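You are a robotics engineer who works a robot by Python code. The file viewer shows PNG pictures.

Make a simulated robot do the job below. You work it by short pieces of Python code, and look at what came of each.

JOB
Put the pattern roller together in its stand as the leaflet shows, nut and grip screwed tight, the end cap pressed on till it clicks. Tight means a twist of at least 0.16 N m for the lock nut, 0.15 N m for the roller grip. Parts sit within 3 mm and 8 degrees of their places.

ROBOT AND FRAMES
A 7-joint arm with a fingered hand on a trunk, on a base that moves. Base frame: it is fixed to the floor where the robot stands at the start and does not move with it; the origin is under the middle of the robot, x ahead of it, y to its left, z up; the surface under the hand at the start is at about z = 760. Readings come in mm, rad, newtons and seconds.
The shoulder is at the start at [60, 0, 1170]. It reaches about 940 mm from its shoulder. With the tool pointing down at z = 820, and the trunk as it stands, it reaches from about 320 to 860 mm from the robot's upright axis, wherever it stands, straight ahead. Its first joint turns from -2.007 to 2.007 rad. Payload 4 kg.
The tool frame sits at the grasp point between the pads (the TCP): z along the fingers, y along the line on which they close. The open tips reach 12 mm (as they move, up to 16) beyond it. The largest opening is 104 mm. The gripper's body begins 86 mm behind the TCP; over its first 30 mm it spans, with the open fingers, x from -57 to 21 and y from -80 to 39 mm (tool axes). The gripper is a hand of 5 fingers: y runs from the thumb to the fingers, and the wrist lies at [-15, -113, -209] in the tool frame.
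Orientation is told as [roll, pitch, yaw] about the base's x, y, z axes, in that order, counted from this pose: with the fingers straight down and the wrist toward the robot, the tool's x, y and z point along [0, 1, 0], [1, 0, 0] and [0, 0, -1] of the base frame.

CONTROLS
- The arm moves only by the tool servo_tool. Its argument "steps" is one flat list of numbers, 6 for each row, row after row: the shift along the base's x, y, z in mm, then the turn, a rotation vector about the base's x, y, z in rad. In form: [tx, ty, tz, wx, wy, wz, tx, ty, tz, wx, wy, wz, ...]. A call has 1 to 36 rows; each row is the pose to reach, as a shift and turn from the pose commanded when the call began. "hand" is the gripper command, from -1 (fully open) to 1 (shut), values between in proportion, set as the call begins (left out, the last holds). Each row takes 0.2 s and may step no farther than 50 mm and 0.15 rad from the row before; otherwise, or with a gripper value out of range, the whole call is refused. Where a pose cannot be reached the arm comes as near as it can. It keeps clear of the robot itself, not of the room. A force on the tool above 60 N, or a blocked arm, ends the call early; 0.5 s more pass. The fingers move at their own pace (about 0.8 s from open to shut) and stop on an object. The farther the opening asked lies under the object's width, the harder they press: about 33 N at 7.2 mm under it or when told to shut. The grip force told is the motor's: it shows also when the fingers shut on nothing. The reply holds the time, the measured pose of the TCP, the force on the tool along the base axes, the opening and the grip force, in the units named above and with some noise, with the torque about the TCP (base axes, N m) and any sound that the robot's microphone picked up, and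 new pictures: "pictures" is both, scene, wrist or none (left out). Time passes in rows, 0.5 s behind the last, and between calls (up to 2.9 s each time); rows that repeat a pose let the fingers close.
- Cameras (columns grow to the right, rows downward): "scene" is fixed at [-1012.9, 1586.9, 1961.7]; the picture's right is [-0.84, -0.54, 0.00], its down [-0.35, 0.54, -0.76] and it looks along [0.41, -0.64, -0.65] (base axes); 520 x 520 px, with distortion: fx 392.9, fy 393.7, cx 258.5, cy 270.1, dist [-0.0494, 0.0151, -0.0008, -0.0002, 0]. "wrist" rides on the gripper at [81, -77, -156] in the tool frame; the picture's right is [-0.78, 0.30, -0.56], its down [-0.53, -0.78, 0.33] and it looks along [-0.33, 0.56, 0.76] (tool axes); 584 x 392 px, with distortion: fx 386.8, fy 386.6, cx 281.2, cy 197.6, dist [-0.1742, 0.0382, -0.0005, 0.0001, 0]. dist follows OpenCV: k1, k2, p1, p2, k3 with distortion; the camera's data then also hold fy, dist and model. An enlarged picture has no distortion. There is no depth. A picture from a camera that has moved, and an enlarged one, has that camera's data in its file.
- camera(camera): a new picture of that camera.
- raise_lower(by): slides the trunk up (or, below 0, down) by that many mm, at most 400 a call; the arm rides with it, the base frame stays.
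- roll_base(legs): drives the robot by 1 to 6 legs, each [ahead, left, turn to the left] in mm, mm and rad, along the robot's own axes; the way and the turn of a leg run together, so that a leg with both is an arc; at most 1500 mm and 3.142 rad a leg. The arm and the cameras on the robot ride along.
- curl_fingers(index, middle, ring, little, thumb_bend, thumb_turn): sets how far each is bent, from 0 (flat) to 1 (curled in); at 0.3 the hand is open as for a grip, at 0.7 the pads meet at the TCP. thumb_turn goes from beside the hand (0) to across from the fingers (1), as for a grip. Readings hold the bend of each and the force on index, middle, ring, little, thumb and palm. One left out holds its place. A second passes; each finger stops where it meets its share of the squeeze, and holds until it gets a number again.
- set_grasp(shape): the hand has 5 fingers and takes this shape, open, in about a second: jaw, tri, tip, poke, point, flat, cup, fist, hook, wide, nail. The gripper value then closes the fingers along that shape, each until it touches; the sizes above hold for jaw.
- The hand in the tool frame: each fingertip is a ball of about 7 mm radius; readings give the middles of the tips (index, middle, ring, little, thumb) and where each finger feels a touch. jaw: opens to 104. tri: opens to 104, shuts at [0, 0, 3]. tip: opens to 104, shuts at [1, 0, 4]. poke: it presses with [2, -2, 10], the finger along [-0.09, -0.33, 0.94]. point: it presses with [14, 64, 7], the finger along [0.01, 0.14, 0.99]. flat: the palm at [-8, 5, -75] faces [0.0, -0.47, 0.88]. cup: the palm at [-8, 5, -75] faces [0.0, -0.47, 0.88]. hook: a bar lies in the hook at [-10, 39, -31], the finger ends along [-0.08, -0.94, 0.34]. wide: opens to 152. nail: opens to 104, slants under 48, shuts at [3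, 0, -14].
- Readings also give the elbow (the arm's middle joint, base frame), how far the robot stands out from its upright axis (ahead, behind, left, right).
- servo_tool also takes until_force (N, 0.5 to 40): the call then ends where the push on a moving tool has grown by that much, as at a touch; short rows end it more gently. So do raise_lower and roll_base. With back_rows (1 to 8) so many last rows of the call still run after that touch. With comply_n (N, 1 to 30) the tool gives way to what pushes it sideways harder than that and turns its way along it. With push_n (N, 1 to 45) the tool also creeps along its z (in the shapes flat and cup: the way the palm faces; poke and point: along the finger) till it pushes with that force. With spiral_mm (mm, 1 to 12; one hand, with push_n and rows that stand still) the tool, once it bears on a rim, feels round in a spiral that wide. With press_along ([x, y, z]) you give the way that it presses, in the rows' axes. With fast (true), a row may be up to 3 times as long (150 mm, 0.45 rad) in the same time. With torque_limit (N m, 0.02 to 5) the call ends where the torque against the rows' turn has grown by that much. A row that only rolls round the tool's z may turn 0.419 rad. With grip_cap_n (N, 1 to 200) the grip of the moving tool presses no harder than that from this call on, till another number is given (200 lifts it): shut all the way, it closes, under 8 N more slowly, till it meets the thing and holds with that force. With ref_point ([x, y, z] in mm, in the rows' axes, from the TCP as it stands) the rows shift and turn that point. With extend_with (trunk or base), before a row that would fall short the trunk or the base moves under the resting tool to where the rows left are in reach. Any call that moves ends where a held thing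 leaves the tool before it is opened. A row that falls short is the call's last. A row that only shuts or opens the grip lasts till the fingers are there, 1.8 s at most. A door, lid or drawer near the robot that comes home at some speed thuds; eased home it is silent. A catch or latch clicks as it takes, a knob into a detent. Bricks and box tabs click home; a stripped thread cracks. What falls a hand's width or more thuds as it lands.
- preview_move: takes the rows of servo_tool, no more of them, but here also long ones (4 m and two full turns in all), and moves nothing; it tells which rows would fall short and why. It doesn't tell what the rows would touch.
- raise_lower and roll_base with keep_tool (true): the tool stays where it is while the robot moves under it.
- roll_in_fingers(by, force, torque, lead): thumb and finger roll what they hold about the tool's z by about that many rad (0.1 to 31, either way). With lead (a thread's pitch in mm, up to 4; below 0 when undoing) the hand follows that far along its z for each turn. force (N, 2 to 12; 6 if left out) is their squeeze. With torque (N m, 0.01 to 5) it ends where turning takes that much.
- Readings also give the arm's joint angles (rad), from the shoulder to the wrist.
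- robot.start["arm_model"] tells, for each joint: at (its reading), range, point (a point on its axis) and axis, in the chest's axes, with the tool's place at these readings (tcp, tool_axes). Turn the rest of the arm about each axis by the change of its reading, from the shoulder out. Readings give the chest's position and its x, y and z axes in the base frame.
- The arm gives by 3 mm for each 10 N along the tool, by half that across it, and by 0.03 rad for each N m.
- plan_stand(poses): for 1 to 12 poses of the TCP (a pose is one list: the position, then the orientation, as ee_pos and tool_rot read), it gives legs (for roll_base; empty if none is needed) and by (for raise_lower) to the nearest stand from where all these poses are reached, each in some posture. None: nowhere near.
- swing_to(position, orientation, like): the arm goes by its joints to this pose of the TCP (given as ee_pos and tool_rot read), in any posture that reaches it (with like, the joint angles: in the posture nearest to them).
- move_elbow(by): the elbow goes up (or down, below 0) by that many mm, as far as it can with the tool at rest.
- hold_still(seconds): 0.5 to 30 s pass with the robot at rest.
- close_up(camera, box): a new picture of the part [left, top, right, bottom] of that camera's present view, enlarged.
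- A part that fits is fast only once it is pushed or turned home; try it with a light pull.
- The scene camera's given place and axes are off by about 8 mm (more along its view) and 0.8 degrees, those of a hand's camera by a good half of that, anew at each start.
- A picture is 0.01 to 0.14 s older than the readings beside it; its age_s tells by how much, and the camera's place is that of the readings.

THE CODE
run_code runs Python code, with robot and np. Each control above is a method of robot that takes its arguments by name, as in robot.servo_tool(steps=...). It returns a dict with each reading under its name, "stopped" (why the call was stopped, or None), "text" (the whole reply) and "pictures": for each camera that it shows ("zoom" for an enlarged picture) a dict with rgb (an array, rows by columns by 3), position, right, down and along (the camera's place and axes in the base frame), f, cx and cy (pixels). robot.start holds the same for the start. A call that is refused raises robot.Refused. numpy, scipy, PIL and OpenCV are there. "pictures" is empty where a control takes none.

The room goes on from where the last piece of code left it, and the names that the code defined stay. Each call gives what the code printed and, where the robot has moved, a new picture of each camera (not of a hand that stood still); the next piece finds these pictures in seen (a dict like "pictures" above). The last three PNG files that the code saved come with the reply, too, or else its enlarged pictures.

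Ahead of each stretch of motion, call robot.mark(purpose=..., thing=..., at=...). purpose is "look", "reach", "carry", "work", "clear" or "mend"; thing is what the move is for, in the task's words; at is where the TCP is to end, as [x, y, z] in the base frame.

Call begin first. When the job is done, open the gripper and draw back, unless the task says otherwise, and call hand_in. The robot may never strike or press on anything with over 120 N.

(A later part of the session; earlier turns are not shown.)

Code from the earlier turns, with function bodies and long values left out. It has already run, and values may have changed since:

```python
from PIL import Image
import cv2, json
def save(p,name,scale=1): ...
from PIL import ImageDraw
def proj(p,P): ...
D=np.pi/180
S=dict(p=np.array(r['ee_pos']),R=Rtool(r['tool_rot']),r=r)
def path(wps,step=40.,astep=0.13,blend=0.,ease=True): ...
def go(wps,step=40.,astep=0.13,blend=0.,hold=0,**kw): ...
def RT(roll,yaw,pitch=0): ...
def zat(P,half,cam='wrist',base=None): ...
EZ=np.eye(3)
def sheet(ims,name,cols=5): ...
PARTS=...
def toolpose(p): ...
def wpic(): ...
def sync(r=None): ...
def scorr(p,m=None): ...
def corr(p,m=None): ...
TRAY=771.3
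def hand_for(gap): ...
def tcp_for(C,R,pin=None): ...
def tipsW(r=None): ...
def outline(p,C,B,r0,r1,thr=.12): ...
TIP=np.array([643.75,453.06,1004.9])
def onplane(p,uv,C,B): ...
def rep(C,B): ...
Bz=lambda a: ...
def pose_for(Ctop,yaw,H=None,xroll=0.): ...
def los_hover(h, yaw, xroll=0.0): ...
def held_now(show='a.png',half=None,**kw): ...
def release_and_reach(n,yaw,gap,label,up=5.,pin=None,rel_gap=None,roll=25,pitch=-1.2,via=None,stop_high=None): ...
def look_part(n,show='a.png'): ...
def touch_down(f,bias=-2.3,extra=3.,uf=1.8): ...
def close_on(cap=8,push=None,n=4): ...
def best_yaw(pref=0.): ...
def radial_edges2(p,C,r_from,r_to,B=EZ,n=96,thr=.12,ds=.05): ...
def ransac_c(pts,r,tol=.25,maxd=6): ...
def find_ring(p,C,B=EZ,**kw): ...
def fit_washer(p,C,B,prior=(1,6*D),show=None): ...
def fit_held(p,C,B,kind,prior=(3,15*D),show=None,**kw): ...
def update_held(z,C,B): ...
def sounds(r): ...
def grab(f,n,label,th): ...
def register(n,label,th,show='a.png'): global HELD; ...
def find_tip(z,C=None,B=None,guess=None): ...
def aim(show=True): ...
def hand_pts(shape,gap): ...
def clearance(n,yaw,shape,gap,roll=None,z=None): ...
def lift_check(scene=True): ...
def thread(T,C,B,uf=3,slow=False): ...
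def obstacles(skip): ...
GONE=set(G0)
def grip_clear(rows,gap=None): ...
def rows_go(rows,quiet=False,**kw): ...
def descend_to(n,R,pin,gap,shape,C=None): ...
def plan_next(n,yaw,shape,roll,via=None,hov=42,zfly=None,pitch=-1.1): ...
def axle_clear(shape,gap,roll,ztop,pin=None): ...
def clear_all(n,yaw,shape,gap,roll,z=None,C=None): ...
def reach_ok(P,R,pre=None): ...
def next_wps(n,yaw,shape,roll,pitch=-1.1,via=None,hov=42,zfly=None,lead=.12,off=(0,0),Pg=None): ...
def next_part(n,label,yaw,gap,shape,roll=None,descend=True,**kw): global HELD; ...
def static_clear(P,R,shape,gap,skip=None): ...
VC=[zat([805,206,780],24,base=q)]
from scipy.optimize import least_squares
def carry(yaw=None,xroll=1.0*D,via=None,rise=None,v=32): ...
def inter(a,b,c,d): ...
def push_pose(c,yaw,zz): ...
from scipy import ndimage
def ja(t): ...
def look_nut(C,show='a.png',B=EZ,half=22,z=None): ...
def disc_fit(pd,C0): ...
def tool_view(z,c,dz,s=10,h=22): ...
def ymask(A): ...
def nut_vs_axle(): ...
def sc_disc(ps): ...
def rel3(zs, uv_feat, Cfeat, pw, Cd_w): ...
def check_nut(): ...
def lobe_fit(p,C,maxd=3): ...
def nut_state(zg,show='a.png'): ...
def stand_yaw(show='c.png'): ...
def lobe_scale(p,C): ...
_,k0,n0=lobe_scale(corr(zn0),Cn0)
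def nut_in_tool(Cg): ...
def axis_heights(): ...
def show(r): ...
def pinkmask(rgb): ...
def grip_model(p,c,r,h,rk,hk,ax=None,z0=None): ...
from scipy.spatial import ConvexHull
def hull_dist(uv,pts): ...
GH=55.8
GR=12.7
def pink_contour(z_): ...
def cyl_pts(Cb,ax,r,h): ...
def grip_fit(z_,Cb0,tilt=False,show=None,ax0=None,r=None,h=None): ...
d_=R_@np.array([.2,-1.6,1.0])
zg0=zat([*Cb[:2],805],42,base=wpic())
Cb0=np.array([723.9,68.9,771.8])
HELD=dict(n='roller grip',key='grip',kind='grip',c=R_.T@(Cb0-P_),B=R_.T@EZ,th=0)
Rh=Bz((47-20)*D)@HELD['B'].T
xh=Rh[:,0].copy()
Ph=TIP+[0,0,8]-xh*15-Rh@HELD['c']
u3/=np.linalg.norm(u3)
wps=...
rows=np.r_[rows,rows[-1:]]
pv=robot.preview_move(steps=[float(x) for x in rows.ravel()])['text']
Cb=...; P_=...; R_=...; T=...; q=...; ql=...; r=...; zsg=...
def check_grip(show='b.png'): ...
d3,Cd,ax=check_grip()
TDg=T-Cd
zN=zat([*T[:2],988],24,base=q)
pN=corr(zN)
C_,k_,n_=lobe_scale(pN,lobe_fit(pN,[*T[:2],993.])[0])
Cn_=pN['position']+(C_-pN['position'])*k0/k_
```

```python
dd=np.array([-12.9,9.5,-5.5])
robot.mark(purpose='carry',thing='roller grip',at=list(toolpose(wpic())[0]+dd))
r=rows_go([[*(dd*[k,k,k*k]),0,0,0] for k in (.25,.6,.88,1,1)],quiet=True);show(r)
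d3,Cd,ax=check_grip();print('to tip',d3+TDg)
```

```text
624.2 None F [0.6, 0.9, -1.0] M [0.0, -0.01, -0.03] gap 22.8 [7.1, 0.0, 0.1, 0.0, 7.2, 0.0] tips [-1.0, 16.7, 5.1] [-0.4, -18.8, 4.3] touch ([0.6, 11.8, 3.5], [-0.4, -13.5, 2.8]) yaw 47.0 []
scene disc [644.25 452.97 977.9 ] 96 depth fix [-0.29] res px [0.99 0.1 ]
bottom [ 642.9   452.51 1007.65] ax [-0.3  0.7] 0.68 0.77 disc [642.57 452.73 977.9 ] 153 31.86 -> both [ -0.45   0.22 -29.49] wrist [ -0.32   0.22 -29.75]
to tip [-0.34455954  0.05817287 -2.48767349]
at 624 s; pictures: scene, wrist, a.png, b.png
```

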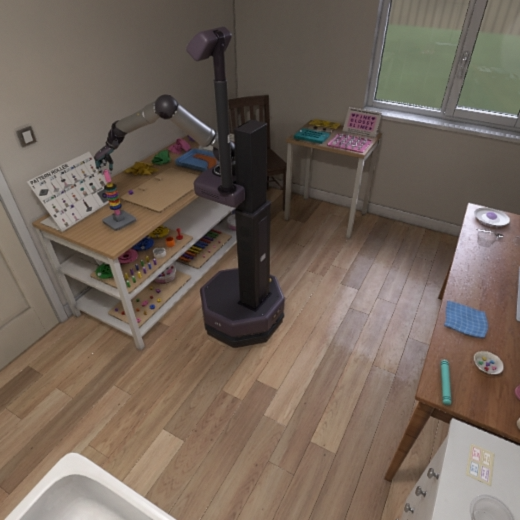

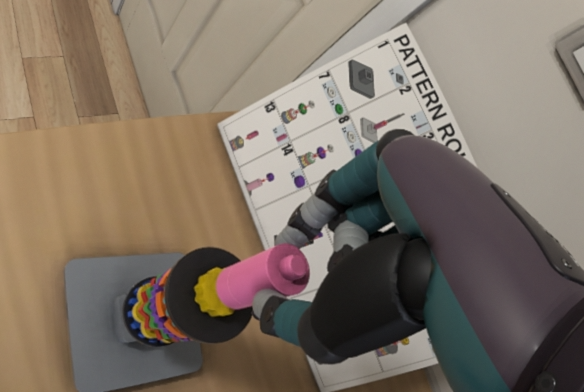

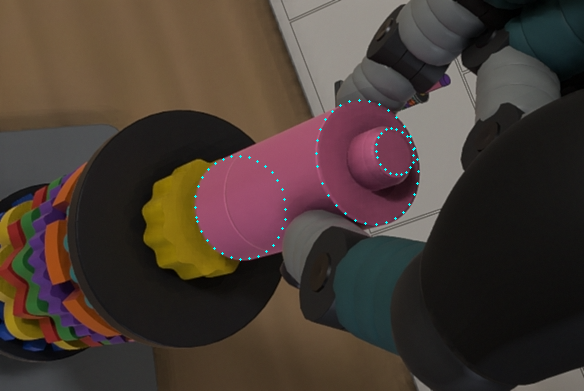

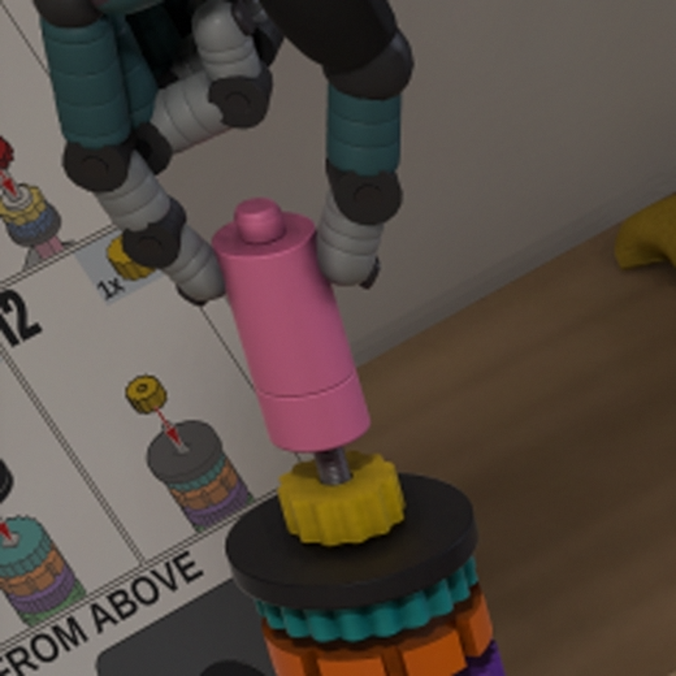

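```python
robot.mark(purpose='work',thing='roller grip',at=list(toolpose(wpic())[0]+[0,0,-10]))
r=rows_go([[-.3,0,-k,0,0,0] for k in np.arange(1,13)*1.3],until_force=2.5,quiet=True);show(r)
d3,Cd,ax=check_grip();print('to tip',d3+TDg)
```

```text
626.8 stopped in row 11: the force on the tool changed by as much as was ask F [0.2, -0.6, 1.3] M [0.0, -0.01, 0.02] gap 22.8 [7.5, 0.0, 0.0, 0.1, 7.6, 0.1] tips [-1.0, 16.7, 5.1] [-0.4, -18.8, 4.3] touch ([-0.3, 12.2, 4.0], [-0.3, -14.4, 2.6]) yaw 47.0 []
scene disc [644.76 453.34 977.9 ] 98 depth fix [-1.] res px [0.17 0.02]
bottom [643.25 453.89 999.53] ax [-0.2  0.2] 0.72 0.79 disc [643.95 453.78 977.9 ] 142 31.89 -> both [  0.24  -0.11 -20.75] wrist [  0.69  -0.11 -21.63]
to tip [ 0.34386568 -0.27361796  6.25338814]
at 627 s; pictures: scene, wrist, a.png, b.png
```

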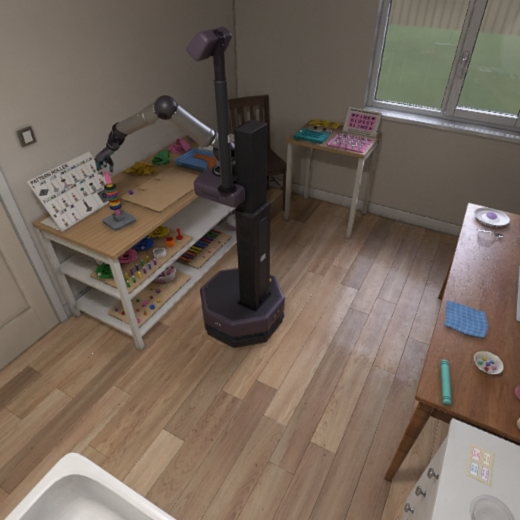

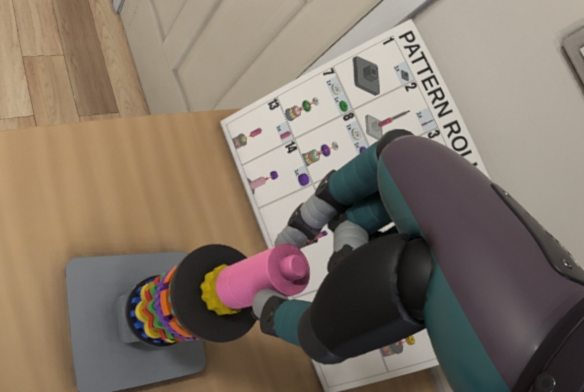

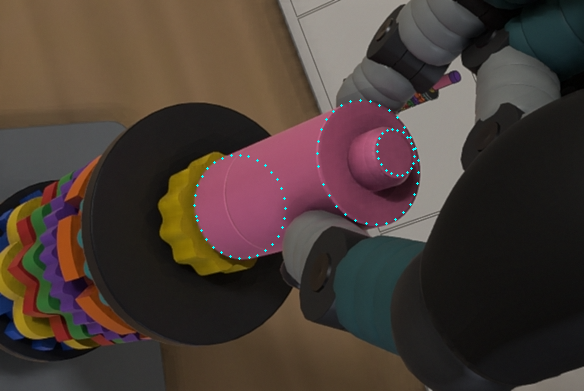

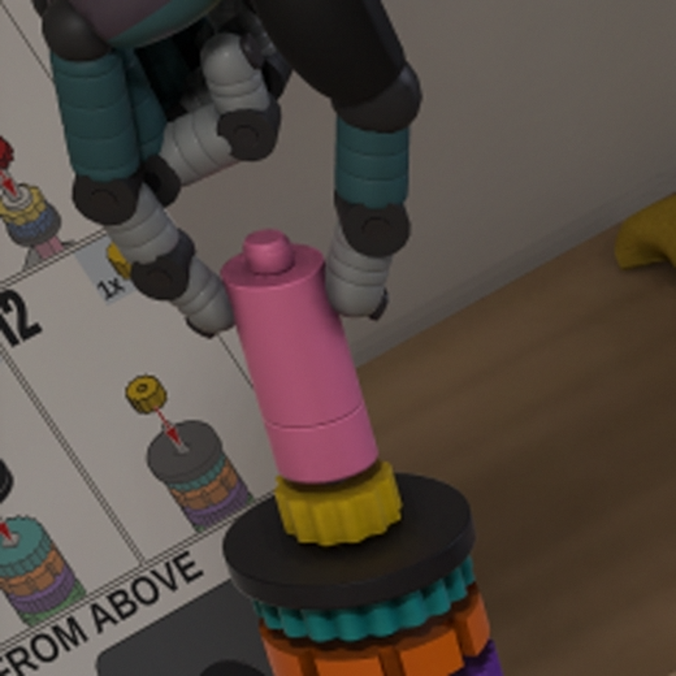

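```python
robot.mark(purpose='work',thing='roller grip',at=list(toolpose(wpic())[0]-[0,0,5.7]))
r=robot.roll_in_fingers(by=19,force=7,torque=.07,lead=2.0);S['r']=r;print(r['text'])
d3,Cd,ax=check_grip();print('to tip',d3+TDg)
```

```text
time: 678.4
ee_pos: [642.6, 454.5, 1044.6]
tool_rot: [-0.002, -0.011, 0.821]
force: [0.0, 0.6, 1.1]
moment: [0.0, 0.02, -0.03]
finger_gap: 34.4
grip_force: 0.0
shape: tip
bend: [0.59, 0.96, 0.97, 0.98, 0.57, 1.0]
finger forces: [0.1, 0.1, 0.0, 0.0, 0.1, 0.0]
fingertips: [[-0.1, 22.3, 2.9], [-7.3, -2.3, -52.0], [-24.9, -5.8, -59.3], [-36.1, -6.7, -64.5], [-1.5, -24.2, 3.1]]
joint angles: [-0.983, 0.813, -0.803, 1.492, -1.822, -0.724, 1.929]
elbow: [263.1, 341.8, 1412.6]
trunk travel left (down, up): [-750.0, 240.0]
robot x, y, heading: [64.5, 128.2, 0.002]
stands out: [644.0, 276.0, 367.0, 276.0]
chest position: [61.0, 133.2, 1170.0]
chest axes: [[1.0, 0.0, -0.0015], [0.0, 1.0, -0.0018], [0.0015, 0.0018, 1.0]]
fingers rolled: 18.134
strokes: 26
stopped: the twist at the wrist rose to the torque asked for
scene disc [643.93 453.21 977.9 ] 103 depth fix [0.07] res px [0.35 0.05]
bottom [642.41 453.82 994.04] ax [-0.6 -0. ] 0.71 0.76 disc [642.32 454.16 977.9 ] 141 31.84 -> both [ -0.06   0.34 -16.2 ] wrist [ -0.09   0.34 -16.14]
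to tip [ 0.04909573  0.17191146 10.79789622]
at 678 s; pictures: scene, wrist, a.png, b.png
```

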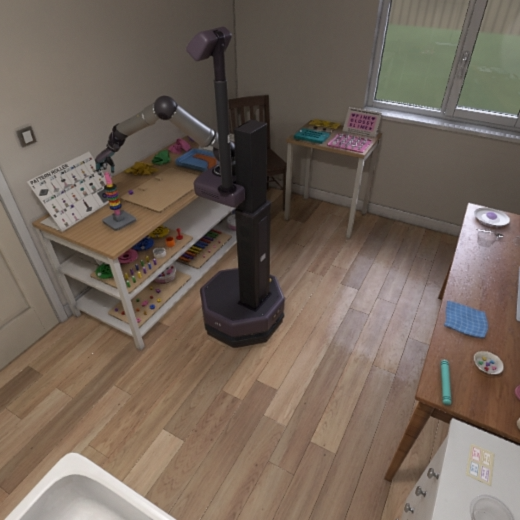

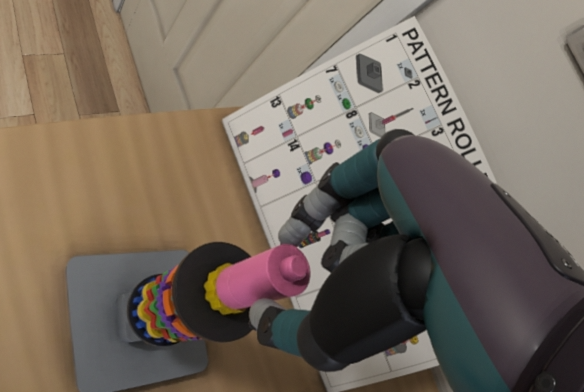

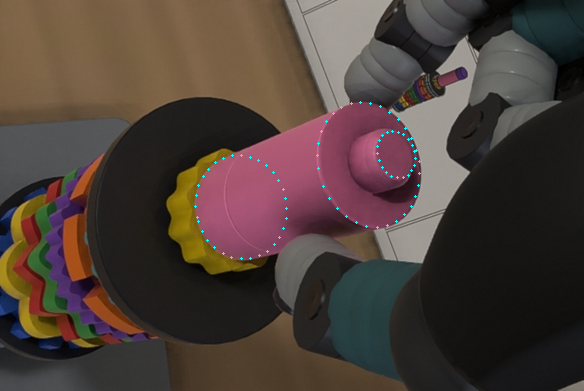

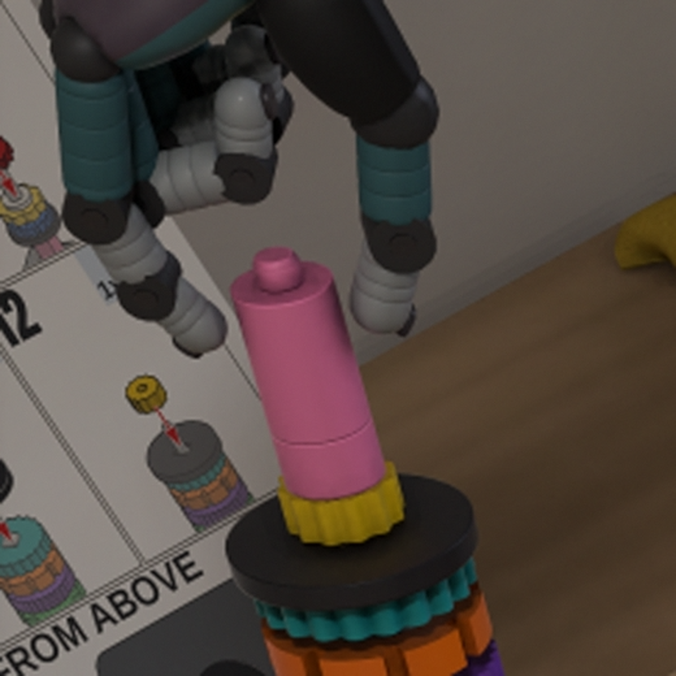

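```python
P_,R_=toolpose(wpic());Ct=np.array([642.41,453.82,994.04])+ax*47;e=R_.T@(Ct-P_);print('pinch level in tool',e)
d_=R_@np.array([e[0]-.3,e[1]+.7,0])
robot.mark(purpose='work',thing='roller grip',at=list(P_+d_))
r=rows_go([[*d_,0,0,0]]*5,hand=1,grip_cap_n=17,quiet=True);show(r)
if min(r['finger forces'][0],r['finger forces'][4])<12: r=robot.hold_still(seconds=.5);S['r']=r;show(r)
r=rows_go([[0,0,0,0,0,-.035*k] for k in range(1,18)],torque_limit=.21,quiet=True);show(r)
d3,Cd,ax=check_grip();print('to tip',d3+TDg)
```

```text
pinch level in tool [ 0.68280961 -0.88567994  2.23411995]
680.3 None F [-0.8, -0.2, 0.2] M [0.0, -0.06, -0.01] gap 19.4 [7.7, 0.0, 0.0, 0.0, 7.5, 0.1] tips [-0.1, 17.4, 4.6] [-0.4, -18.8, 2.7] touch ([-1.1, 13.1, 3.8], [-0.3, -13.5, 3.4]) yaw 47.0 []
680.8 None F [0.1, -0.3, 0.0] M [0.04, -0.01, -0.01] gap 19.4 [7.6, 0.0, 0.0, 0.0, 7.5, 0.1] tips [-0.1, 17.4, 4.6] [-0.4, -18.8, 2.7] touch ([-0.7, 13.8, 3.8], [-1.4, -12.7, 3.2]) yaw 47.0 []
684.7 stopped in row 13: the torque grew by the amount asked; the commanded  F [0.7, -0.5, 0.2] M [-0.01, -0.04, 0.23] gap 18.0 [18.0, 0.0, 0.0, 0.0, 17.5, 0.0] tips [2.6, 16.1, 3.7] [-3.2, -18.2, 3.4] touch ([1.5, 12.3, 4.3], [-1.8, -12.7, 2.9]) yaw 24.9 []
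scene disc [643.57 453.35 977.9 ] 101 depth fix [-1.31] res px [-0.04  0.  ]
bottom [641.39 453.56 995.22] ax [-0.7  0.3] 0.8 0.73 disc [641.68 453.8  977.9 ] 138 31.98 -> both [ -0.27   0.47 -16.16] wrist [  0.29   0.24 -17.32]
to tip [-0.16185185  0.30406652 10.83928883]
at 685 s; pictures: scene, wrist, a.png, b.png
```

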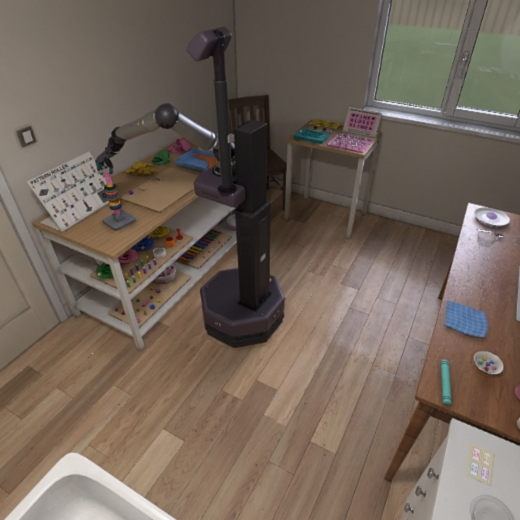

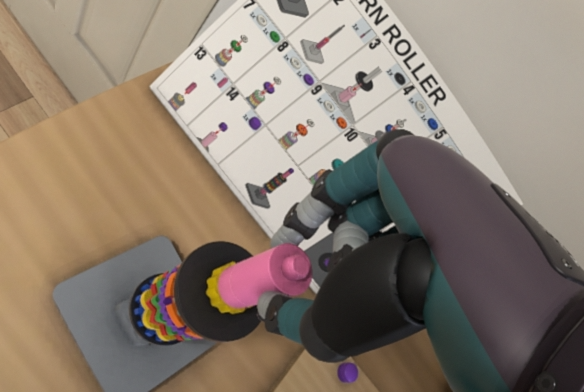

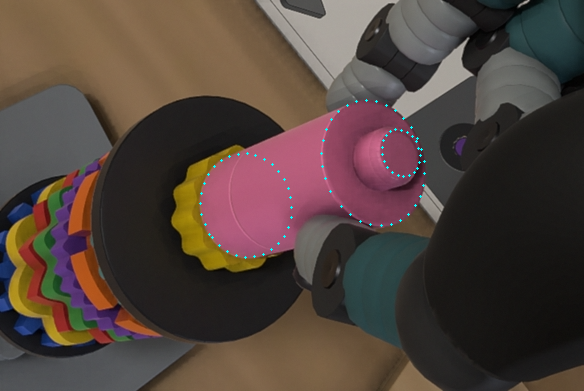

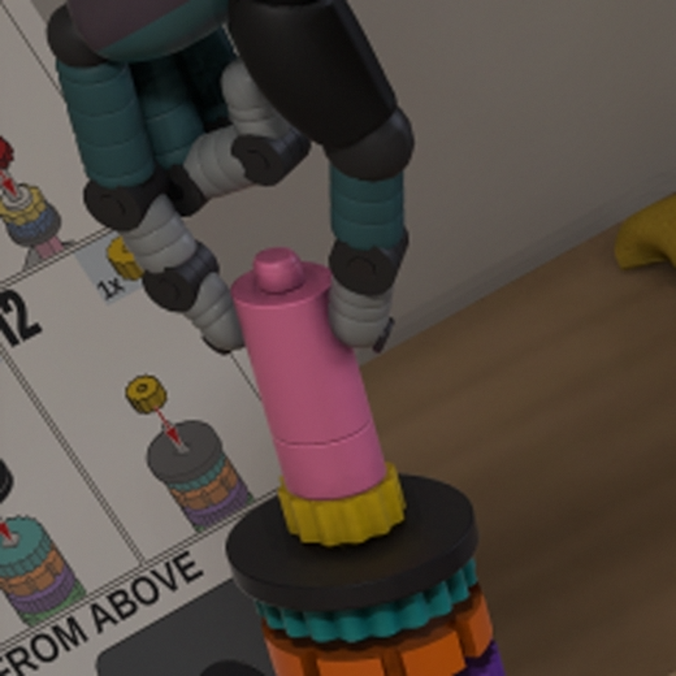

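```python
r=robot.hold_still(seconds=.5);S['r']=r;show(r)
zs5=zat(TIP+[0,0,-10],35,'scene');Image.fromarray(zs5['rgb']).crop((170,170,350,340)).resize((900,850),Image.BICUBIC).save('c.png')
def purple_contour(z_):
    A=z_['rgb'].astype(float);m=(A[...,2]-A[...,1])/(A[...,2]+5)>.3
    m=ndimage.binary_opening(m,iterations=1);lab,nn=ndimage.label(m);k=np.argmax(ndimage.sum(m,lab,range(1,nn+1)))+1;m=ndimage.binary_fill_holes(lab==k)
    return max(cv2.findContours(m.astype(np.uint8),cv2.RETR_EXTERNAL,cv2.CHAIN_APPROX_NONE)[0],key=len)[:,0].astype(float)
ims=[]
for z_ in VC:
    p=corr(z_);cs=purple_contour(z_)
    f=lambda x:hull_dist(proj(p,cyl_pts(np.r_[x[:2],TRAY],np.array([0,0,1.]),x[2],x[3])),cs)+.5
    x=[805,206,13,16]
    for fs in (6,2,1): s=least_squares(f,x,loss='cauchy',f_scale=fs);x=s.x
    print(np.round(x,2),round((abs(s.fun)<1.5).mean(),2))
    im=Image.fromarray(z_['rgb']);d=ImageDraw.Draw(im)
    for u_ in proj(p,cyl_pts(np.r_[x[:2],TRAY],np.array([0,0,1.]),x[2],x[3])[::4]): d.ellipse([u_[0]-1,u_[1]-1,u_[0]+1,u_[1]+1],fill=(0,255,255))
    ims.append(im.crop((120,0,460,391)))
sheet(ims,'a.png',3)
```

```text
685.2 None F [0.6, -0.3, 1.1] M [0.05, -0.04, 0.26] gap 17.9 [17.9, 0.0, 0.0, 0.0, 17.6, 0.0] tips [2.6, 16.1, 3.7] [-3.2, -18.2, 3.4] touch ([2.7, 12.2, 4.7], [-2.3, -12.8, 3.2]) yaw 25.0 []
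[807.5  204.33  13.44  13.47] 0.7
[805.08 207.19  13.53  13.25] 0.7
[808.65 207.03  12.89  14.49] 0.59
[810.37 207.05  13.51  13.21] 0.69
[808.83 207.31  13.59  13.17] 0.76
[807.91 206.66  13.54  12.99] 0.8
at 685 s; pictures: scene, wrist, c.png, a.png
```

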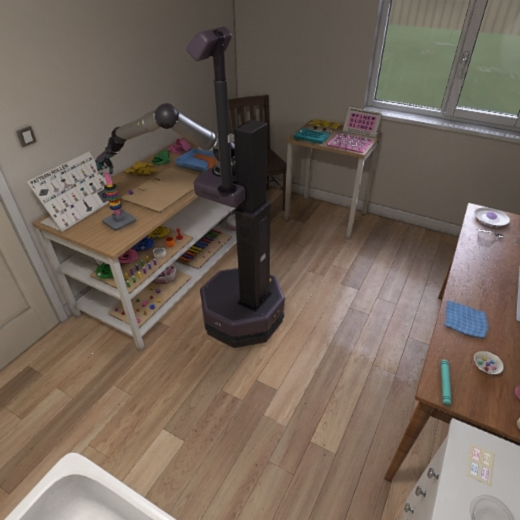

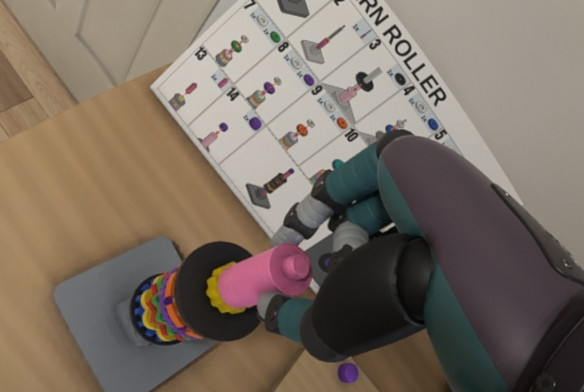

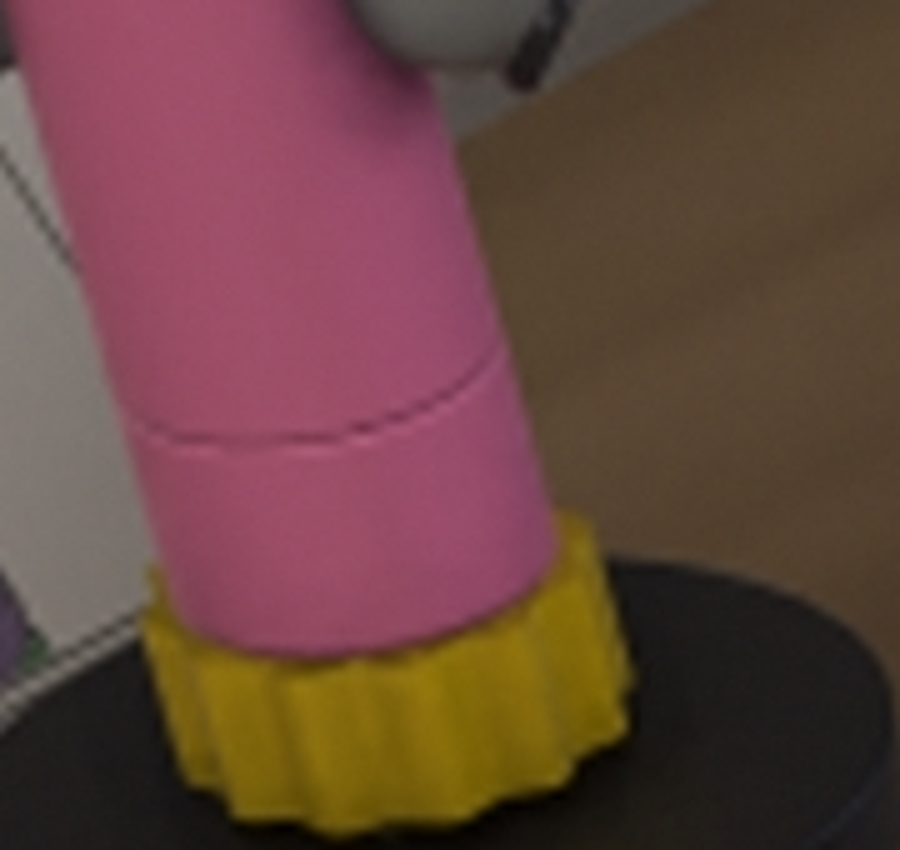

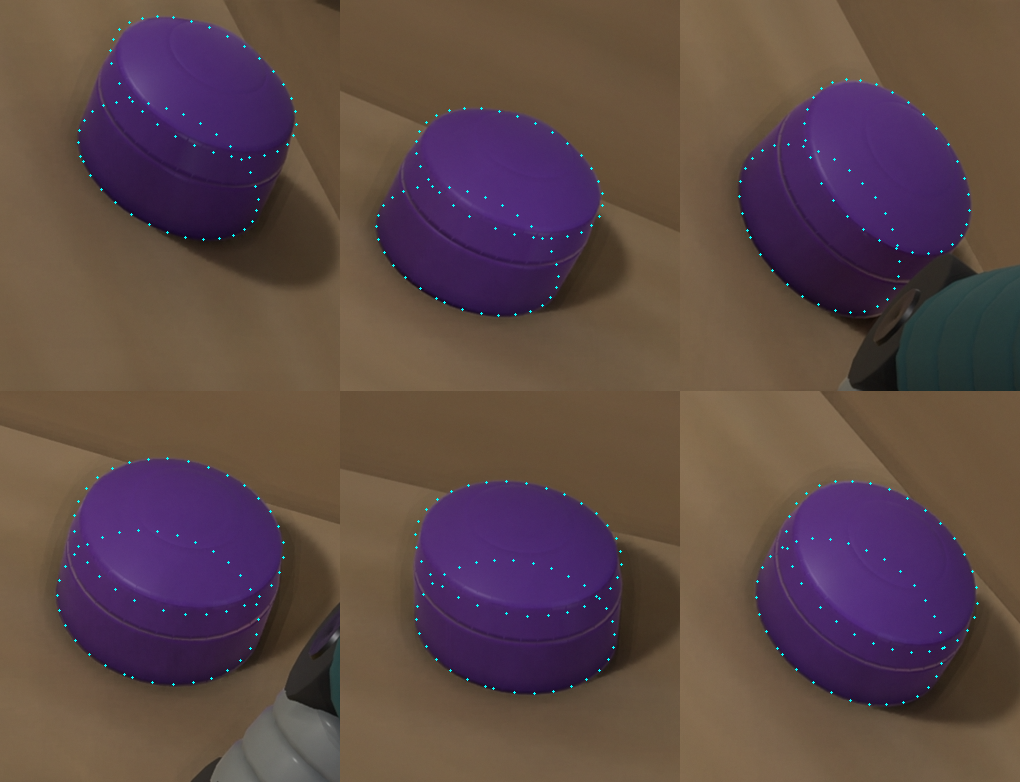

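```python
PARTS['cap']=np.array([808,206.7,788.]);CR=13.55;CH=13.3
sync();R=RT(0,18,-0.4);pin=np.array([0,-.7,3.6]);Pg=tcp_for([*PARTS['cap'][:2],TRAY+8.6],R,pin)
side=S['R'][:,0].copy();p1=S['p']-side*32+[0,0,8]
wps=[(S['p']+[0,0,2],None,3),(p1,None,18),(Pg+[-32,22,80],R,46),(Pg+[0,0,22],R,24)]
rows=np.r_[np.zeros((2,6)),path(wps,blend=1.2)];pv=robot.preview_move(steps=[float(x) for x in rows.ravel()])['text'];print(len(rows),pv[:130],reach_ok(Pg,R)[:30])
Rh=RT(0,40,0);print(reach_ok(np.array([655,444,1040.]),Rh)[:100])
k=2+int(np.nonzero(np.linalg.norm(rows[2:,:3],axis=1)>30)[0][0])+1
if 'every row' in pv:
    robot.mark(purpose='clear',thing='roller grip',at=list(S['p']+rows[k-1,:3]))
    r=rows_go(rows[:k],hand=hand_for(44),quiet=True);HELD=None;show(r)
    if not r['stopped'] and max(r['finger forces'])<1:
        robot.mark(purpose='reach',thing='end cap',at=list(Pg))
        r=go(wps[2:],blend=1.2,quiet=True);show(r)
        zc=zat([808,206.7,780],24,base=wpic());save(zc,'a.png',1.3)
        zs5=zat(TIP+[0,0,20],45,'scene');save(zs5,'c.png',1.5)
```

```text
15 every row is in reach
fingertips at the last pose, as now bent (base frame): [[825.0, 214.0, 802.0], [811.0, 199.0, 865.0], [813.0 every row is in reach
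fingerti
every row is in reach
fingertips at the last pose, as now bent (base frame): [[668.0, 457.0, 1036.0]
687.6 None F [0.7, -0.1, 0.3] M [0.0, 0.02, 0.03] gap 42.8 [0.0, 0.1, 0.0, 0.1, 0.0, 0.0] tips [-0.6, 28.8, 3.9] [1.1, -30.2, 3.6] touch None yaw 24.6 []
690.3 None F [0.5, -0.5, 0.3] M [0.05, -0.01, -0.03] gap 42.7 [0.1, 0.1, 0.1, 0.1, 0.1, 0.0] tips [-0.6, 28.8, 3.9] [1.1, -30.2, 3.6] touch None yaw 17.5 []
at 690 s; pictures: scene, wrist, a.png, c.png
```

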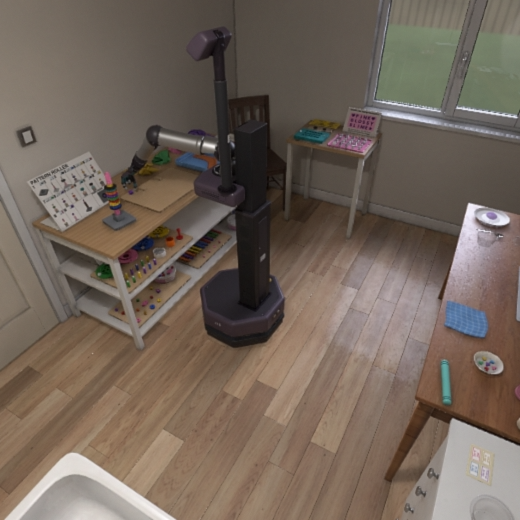

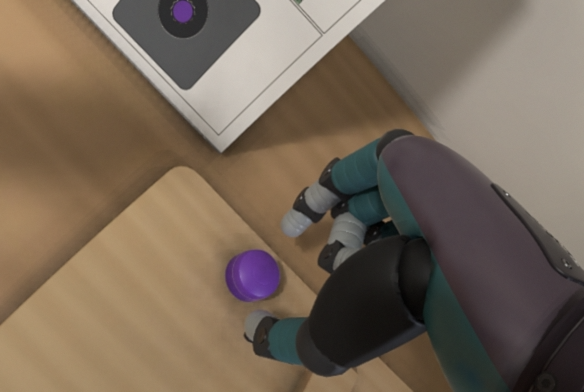

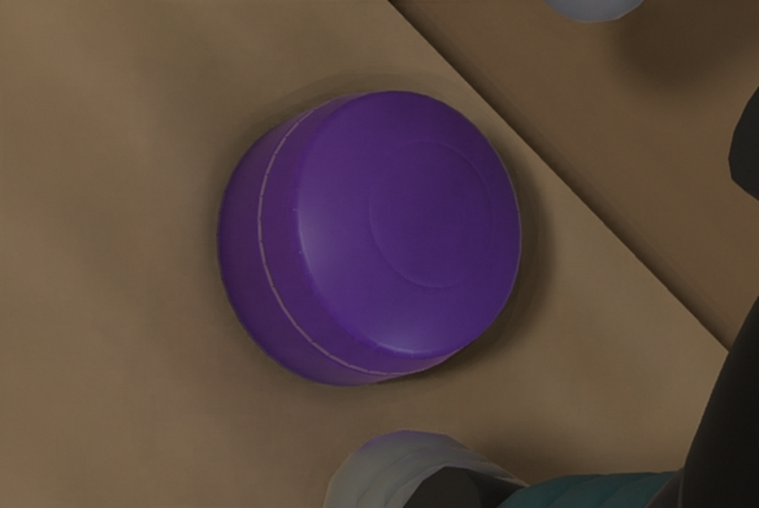

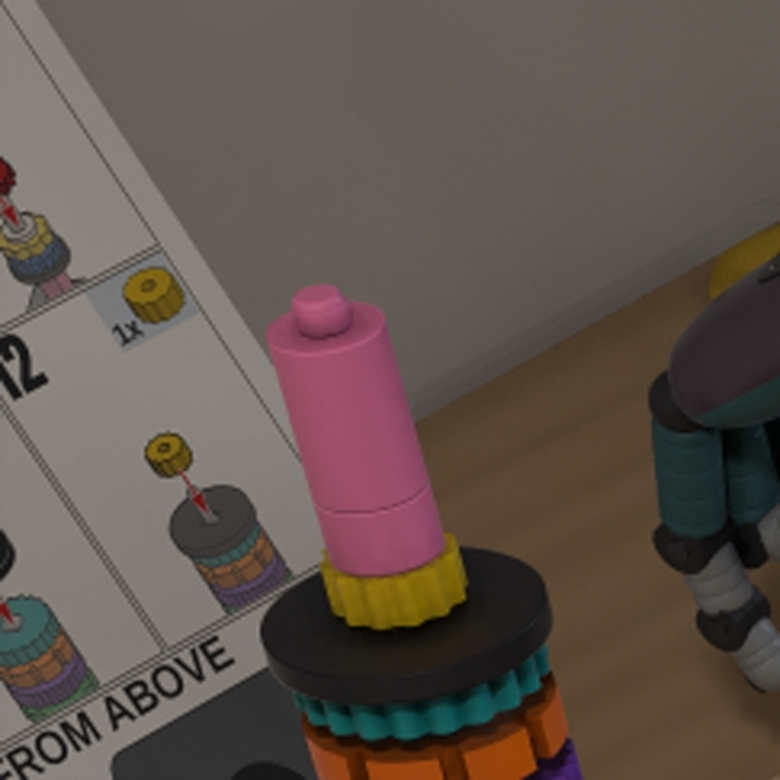

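```python
def cap_fit(z_,Cb0,free_z=False,ax=None,show=None,free_rh=False):
    p=corr(z_);cs=purple_contour(z_);ax=np.array([0,0,1.]) if ax is None else ax
    def f(x):
        Cb=np.array(Cb0)+(x[:3] if free_z else np.r_[x[:2],0]);r_,h_=(x[2],x[3]) if free_rh else (CR,CH)
        return hull_dist(proj(p,cyl_pts(Cb,ax,r_,h_)),cs)+.5
    x=[.01,.01,CR,CH] if free_rh else np.full(3 if free_z else 2,.01)
    for fs in (6,2,.8): s=least_squares(f,x,loss='cauchy',f_scale=fs);x=s.x
    Cb=np.array(Cb0)+(x[:3] if free_z else np.r_[x[:2],0])
    if show:
        im=Image.fromarray(z_['rgb']);d=ImageDraw.Draw(im)
        for u_ in proj(p,cyl_pts(Cb,ax,CR,CH)[::4]): d.ellipse([u_[0]-1,u_[1]-1,u_[0]+1,u_[1]+1],fill=(0,255,255))
        im.save(show)
    return Cb,round((abs(s.fun)<1.5).mean(),2),x
Cc,ql,x=cap_fit(zc,[808,206.7,TRAY],free_rh=True);print(Cc,ql,x);CR,CH=x[2],x[3]
sync();Pg=tcp_for([*Cc[:2],TRAY+9.4],R,pin);print(Pg-S['p'])
r=go([(Pg+[0,0,4],R,9),(Pg,R,3)],blend=.8,hand=hand_for(38),quiet=True);show(r)
zc=zat([*Cc[:2],780],24,base=wpic());P_,R_=toolpose(zc)
for fz in (False,True):
    Cc1,ql,x=cap_fit(zc,Cc,free_z=fz,show='a.png');print(Cc1,ql,'bottom in tool',R_.T@(Cc1-P_))
```

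```text
[808.62033855 208.06847357 771.3       ] 0.78 [ 0.62033855  1.36847357 13.32605026 13.67410292]
[  0.49880163   3.53088074 -19.94608809]
691.5 None F [-0.1, -0.9, 0.3] M [-0.01, 0.01, 0.0] gap 35.2 [0.0, 0.0, 0.0, 0.0, 0.0, 0.1] tips [0.1, 25.6, 3.8] [0.8, -27.4, 2.7] touch None yaw 17.6 []
[808.73632625 207.86718956 771.3       ] 0.53 bottom in tool [-0.50504265 -1.5734341  13.4276828 ]
[809.24520371 207.44337637 770.3450799 ] 0.56 bottom in tool [-1.05893822 -1.22786995 14.38905234]
at 692 s; pictures: scene, wrist, a.png
```

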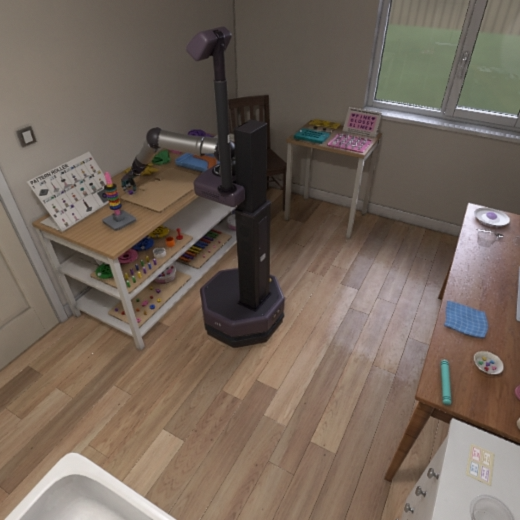

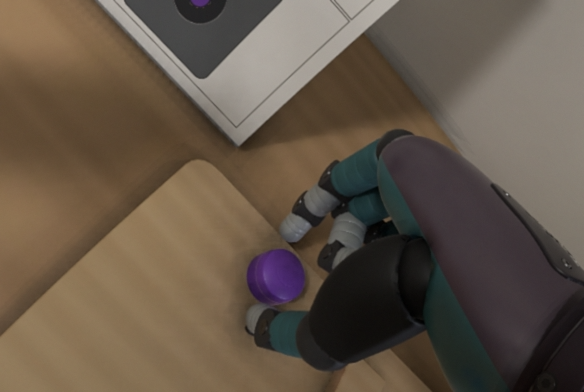

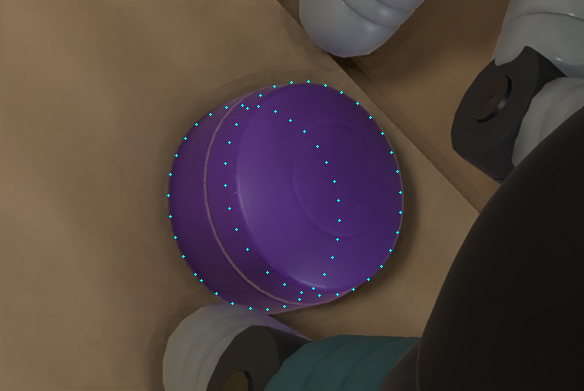

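```python
d_=R_@np.array([-.9,-.7,1.1])
r=rows_go([[*d_,0,0,0]]*6,hand=1,grip_cap_n=11,quiet=True);show(r)
if min(r['finger forces'][0],r['finger forces'][4])<6: r=robot.hold_still(seconds=.5);S['r']=r;show(r)
zc0=zat([*Cc[:2],780],24,base=wpic());P_,R_=toolpose(zc0)
for fz in (False,True):
    Cc1,ql,x=cap_fit(zc0,Cc,free_z=fz,show='a.png');print(Cc1,ql,'bottom in tool',R_.T@(Cc1-P_))
zsc=zat([*Cc[:2],785],35,'scene');save(zsc,'b.png',1.3)
```

```text
693.4 None F [-0.1, -0.6, 1.1] M [-0.01, 0.0, 0.0] gap 23.2 [10.3, 0.0, 0.0, 0.0, 11.5, 0.0] tips [-0.2, 18.0, 3.9] [0.7, -17.9, 3.2] touch ([-0.2, 13.5, 1.9], [0.4, -12.6, 4.2]) yaw 17.6 []
[810.74072184 208.12045712 771.3       ] 0.47 bottom in tool [-1.39990496  1.96995089 13.36399372]
[809.76499695 208.80774148 772.86903174] 0.6 bottom in tool [-0.45509576  1.26718897 11.78294321]
at 693 s; pictures: scene, wrist, a.png, b.png
```

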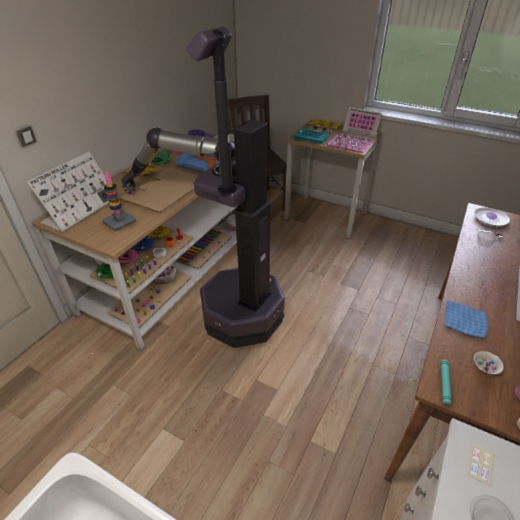

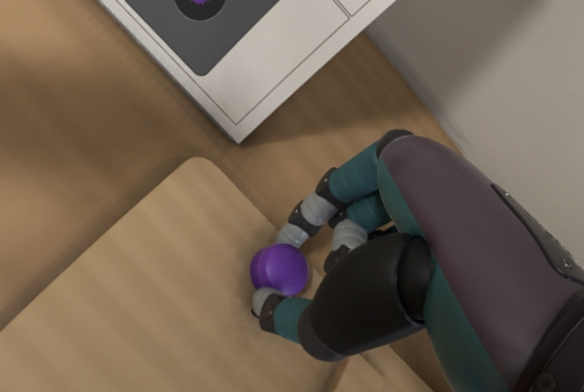

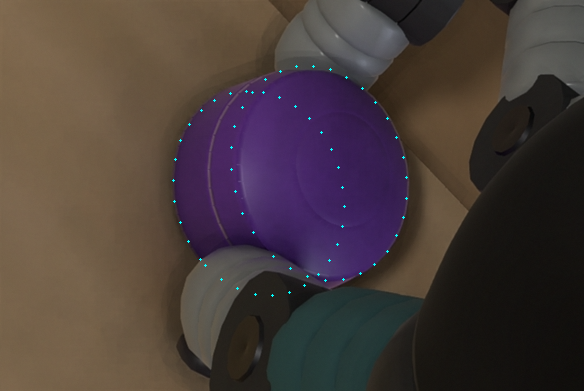

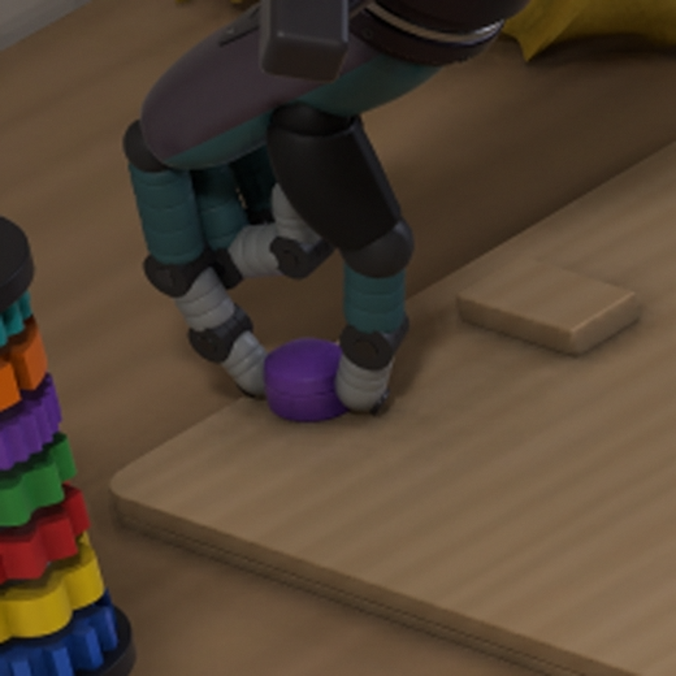

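```python
def rev_pts(Cb,ax,prof):
    e1=np.cross(ax,[0,1,0]);e1/=np.linalg.norm(e1);e2=np.cross(ax,e1);a=np.arange(0,6.283,.06);ring=np.cos(a)[:,None]*e1+np.sin(a)[:,None]*e2
    return np.concatenate([Cb+r_*ring+ax*z_ for r_,z_ in prof])
def cap_prof(x): return [(x[0]-x[4],0),(x[0],x[4]),(x[0],x[1]-1),(x[0]-x[2],x[1]),(7,x[1]+x[3])]
views=[VC[0],VC[1],VC[3],VC[4],VC[5],zc];data=[(corr(v),purple_contour(v)[::3]) for v in views];UP=np.array([0,0,1.])
def f(x): return np.concatenate([hull_dist(proj(p,rev_pts(np.r_[x[5+2*i:7+2*i],TRAY],UP,cap_prof(x))),cs)+.5 for i,(p,cs) in enumerate(data)])
x=np.r_[13.4,15,.8,2,.4,[807.5,204.3,805,207.2,810.4,207,808.8,207.3,807.9,206.7,808.7,207.9]]
for fs in (3,1): s=least_squares(f,x,loss='cauchy',f_scale=fs);x=s.x
print(np.round(x,2),(abs(s.fun)<1.2).mean());PROF=cap_prof(x)
P2,R2=toolpose(zc);print('before closing',R2.T@(np.r_[x[-2:],TRAY]-P2))
def cap_fit2(z_,Cb0,ax=UP,show=None,sig=3.,dirz=None):
    p=corr(z_);cs=purple_contour(z_);x=np.full(3,.01)
    res=lambda x,c:hull_dist(proj(p,rev_pts(np.array(Cb0)+x,ax,PROF)),c)+.5
    for fs,th in ((5,25),(2,6),(1,2.5),(.7,2)):
        c=cs[res(x,cs)>-th];s=least_squares(lambda x:np.r_[res(x,c),x[2]/sig*3],x,loss='cauchy',f_scale=fs);x=s.x
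    Cb=np.array(Cb0)+x
    if show:
        im=Image.fromarray(z_['rgb']);d=ImageDraw.Draw(im);uv=proj(p,rev_pts(Cb,ax,PROF))
        for u_ in uv[ConvexHull(uv).vertices][::2]: d.ellipse([u_[0]-1,u_[1]-1,u_[0]+1,u_[1]+1],fill=(0,255,255))
        im.save(show)
    return Cb,round((abs(res(x,cs))<1.2).mean(),2)
P_,R_=toolpose(zc0);Cc1,ql=cap_fit2(zc0,P_+R_@np.array([0,.3,12.5]),show='a.png');print(Cc1,ql,R_.T@(Cc1-P_))
Cc2,ql=cap_fit2(zc,np.r_[x[-2:],TRAY]);print(ql,R2.T@(Cc2-P2))
```

```text
[ 1.3200e+01  1.3700e+01  3.8000e-01 -1.8310e+01 -4.9000e-01  8.0776e+02
  2.0469e+02  8.0539e+02  2.0717e+02  8.1062e+02  2.0700e+02  8.0899e+02
  2.0735e+02  8.0806e+02  2.0673e+02  8.0907e+02  2.0752e+02] 0.7562724014336918
before closing [-0.93705533 -1.35801628 13.43204938]
[809.50861143 208.79860262 773.80036852] 0.65 [-0.38953258  1.03133138 10.8484498 ]
0.57 [-0.85950575 -1.44348842 13.27501901]
at 693 s; pictures: a.png
```

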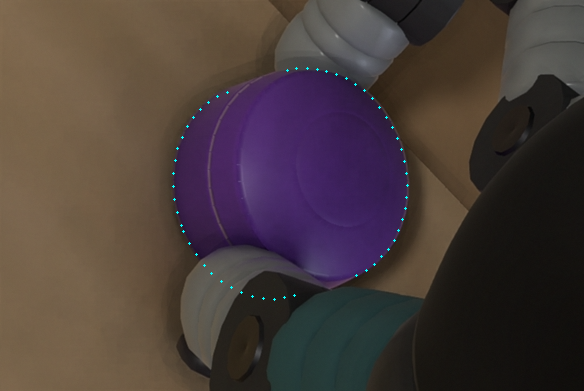

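```python
HELD=dict(n='end cap',key='cap',kind='cap',c=np.array([-.2,.7,11.4]),B=R_.T@EZ,th=0);GONE.add('cap')
KN=np.array([643.6,453.4,1058.4])
sync();Rh=Bz((32-17.6)*D)@HELD['B'].T;xh=Rh[:,0].copy();xh[2]=0
Ph=KN+[0,0,8]-xh*17-Rh@HELD['c'];u3=Ph-S['p'];u3[2]=0;u3/=np.linalg.norm(u3)
wps=[(S['p']+[0,0,12],None,9),(S['p']+u3*16+[-6,0,65],None,30),(Ph-u3*75+[0,0,4],Rh,44),(Ph-u3*10+[0,0,3],Rh,28),(Ph,Rh,9)]
rows=path(wps,blend=1.3);rows=np.r_[rows,rows[-1:]];pv=robot.preview_move(steps=[float(x) for x in rows.ravel()])['text'];print(len(rows),pv[:130])
if 'every row' in pv:
    robot.mark(purpose='carry',thing='end cap',at=list(Ph))
    r=rows_go(rows,quiet=True);show(r);print(r['joint angles'])
    q=wpic();P_,R_=toolpose(q);Ce=P_+R_@HELD['c'];ae=R_@HELD['B'][:,2]
    zc=zat(Ce+[0,0,8],24,base=q);Cc1,ql=cap_fit2(zc,Ce,ax=ae,show='a.png');print(Cc1,ql,R_.T@(Cc1-P_))
    zg=zat(KN-[0,0,30],42,base=q);print(grip_fit(zg,[*KN[:2],993.5],show='c.png'))
    zsg=zat(KN,45,'scene');save(zsg,'b.png',1.5)
```

```text
16 every row is in reach
fingertips at the last pose, as now bent (base frame): [[669.0, 450.0, 1074.0], [655.0, 430.0, 1134.0], [661
697.0 None F [0.6, -0.5, 0.4] M [-0.02, 0.03, 0.01] gap 22.6 [9.7, 0.0, 0.1, 0.0, 10.1, 0.1] tips [-0.2, 18.0, 3.9] [0.7, -17.9, 3.2] touch ([-0.1, 15.0, 2.1], [-0.8, -13.2, 2.6]) yaw 32.1 []
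[-1.098, 0.812, -0.965, 1.494, -1.93, -0.677, 2.286]
[ 657.47602273  441.76283934 1065.73870922] 0.58 [-0.24402853  1.31617022 10.46896819]
(array([643.9163884 , 454.2377842 , 994.36525545]), array([0., 0., 1.]), np.float64(0.89))
at 697 s; pictures: scene, wrist, a.png, c.png, b.png
```

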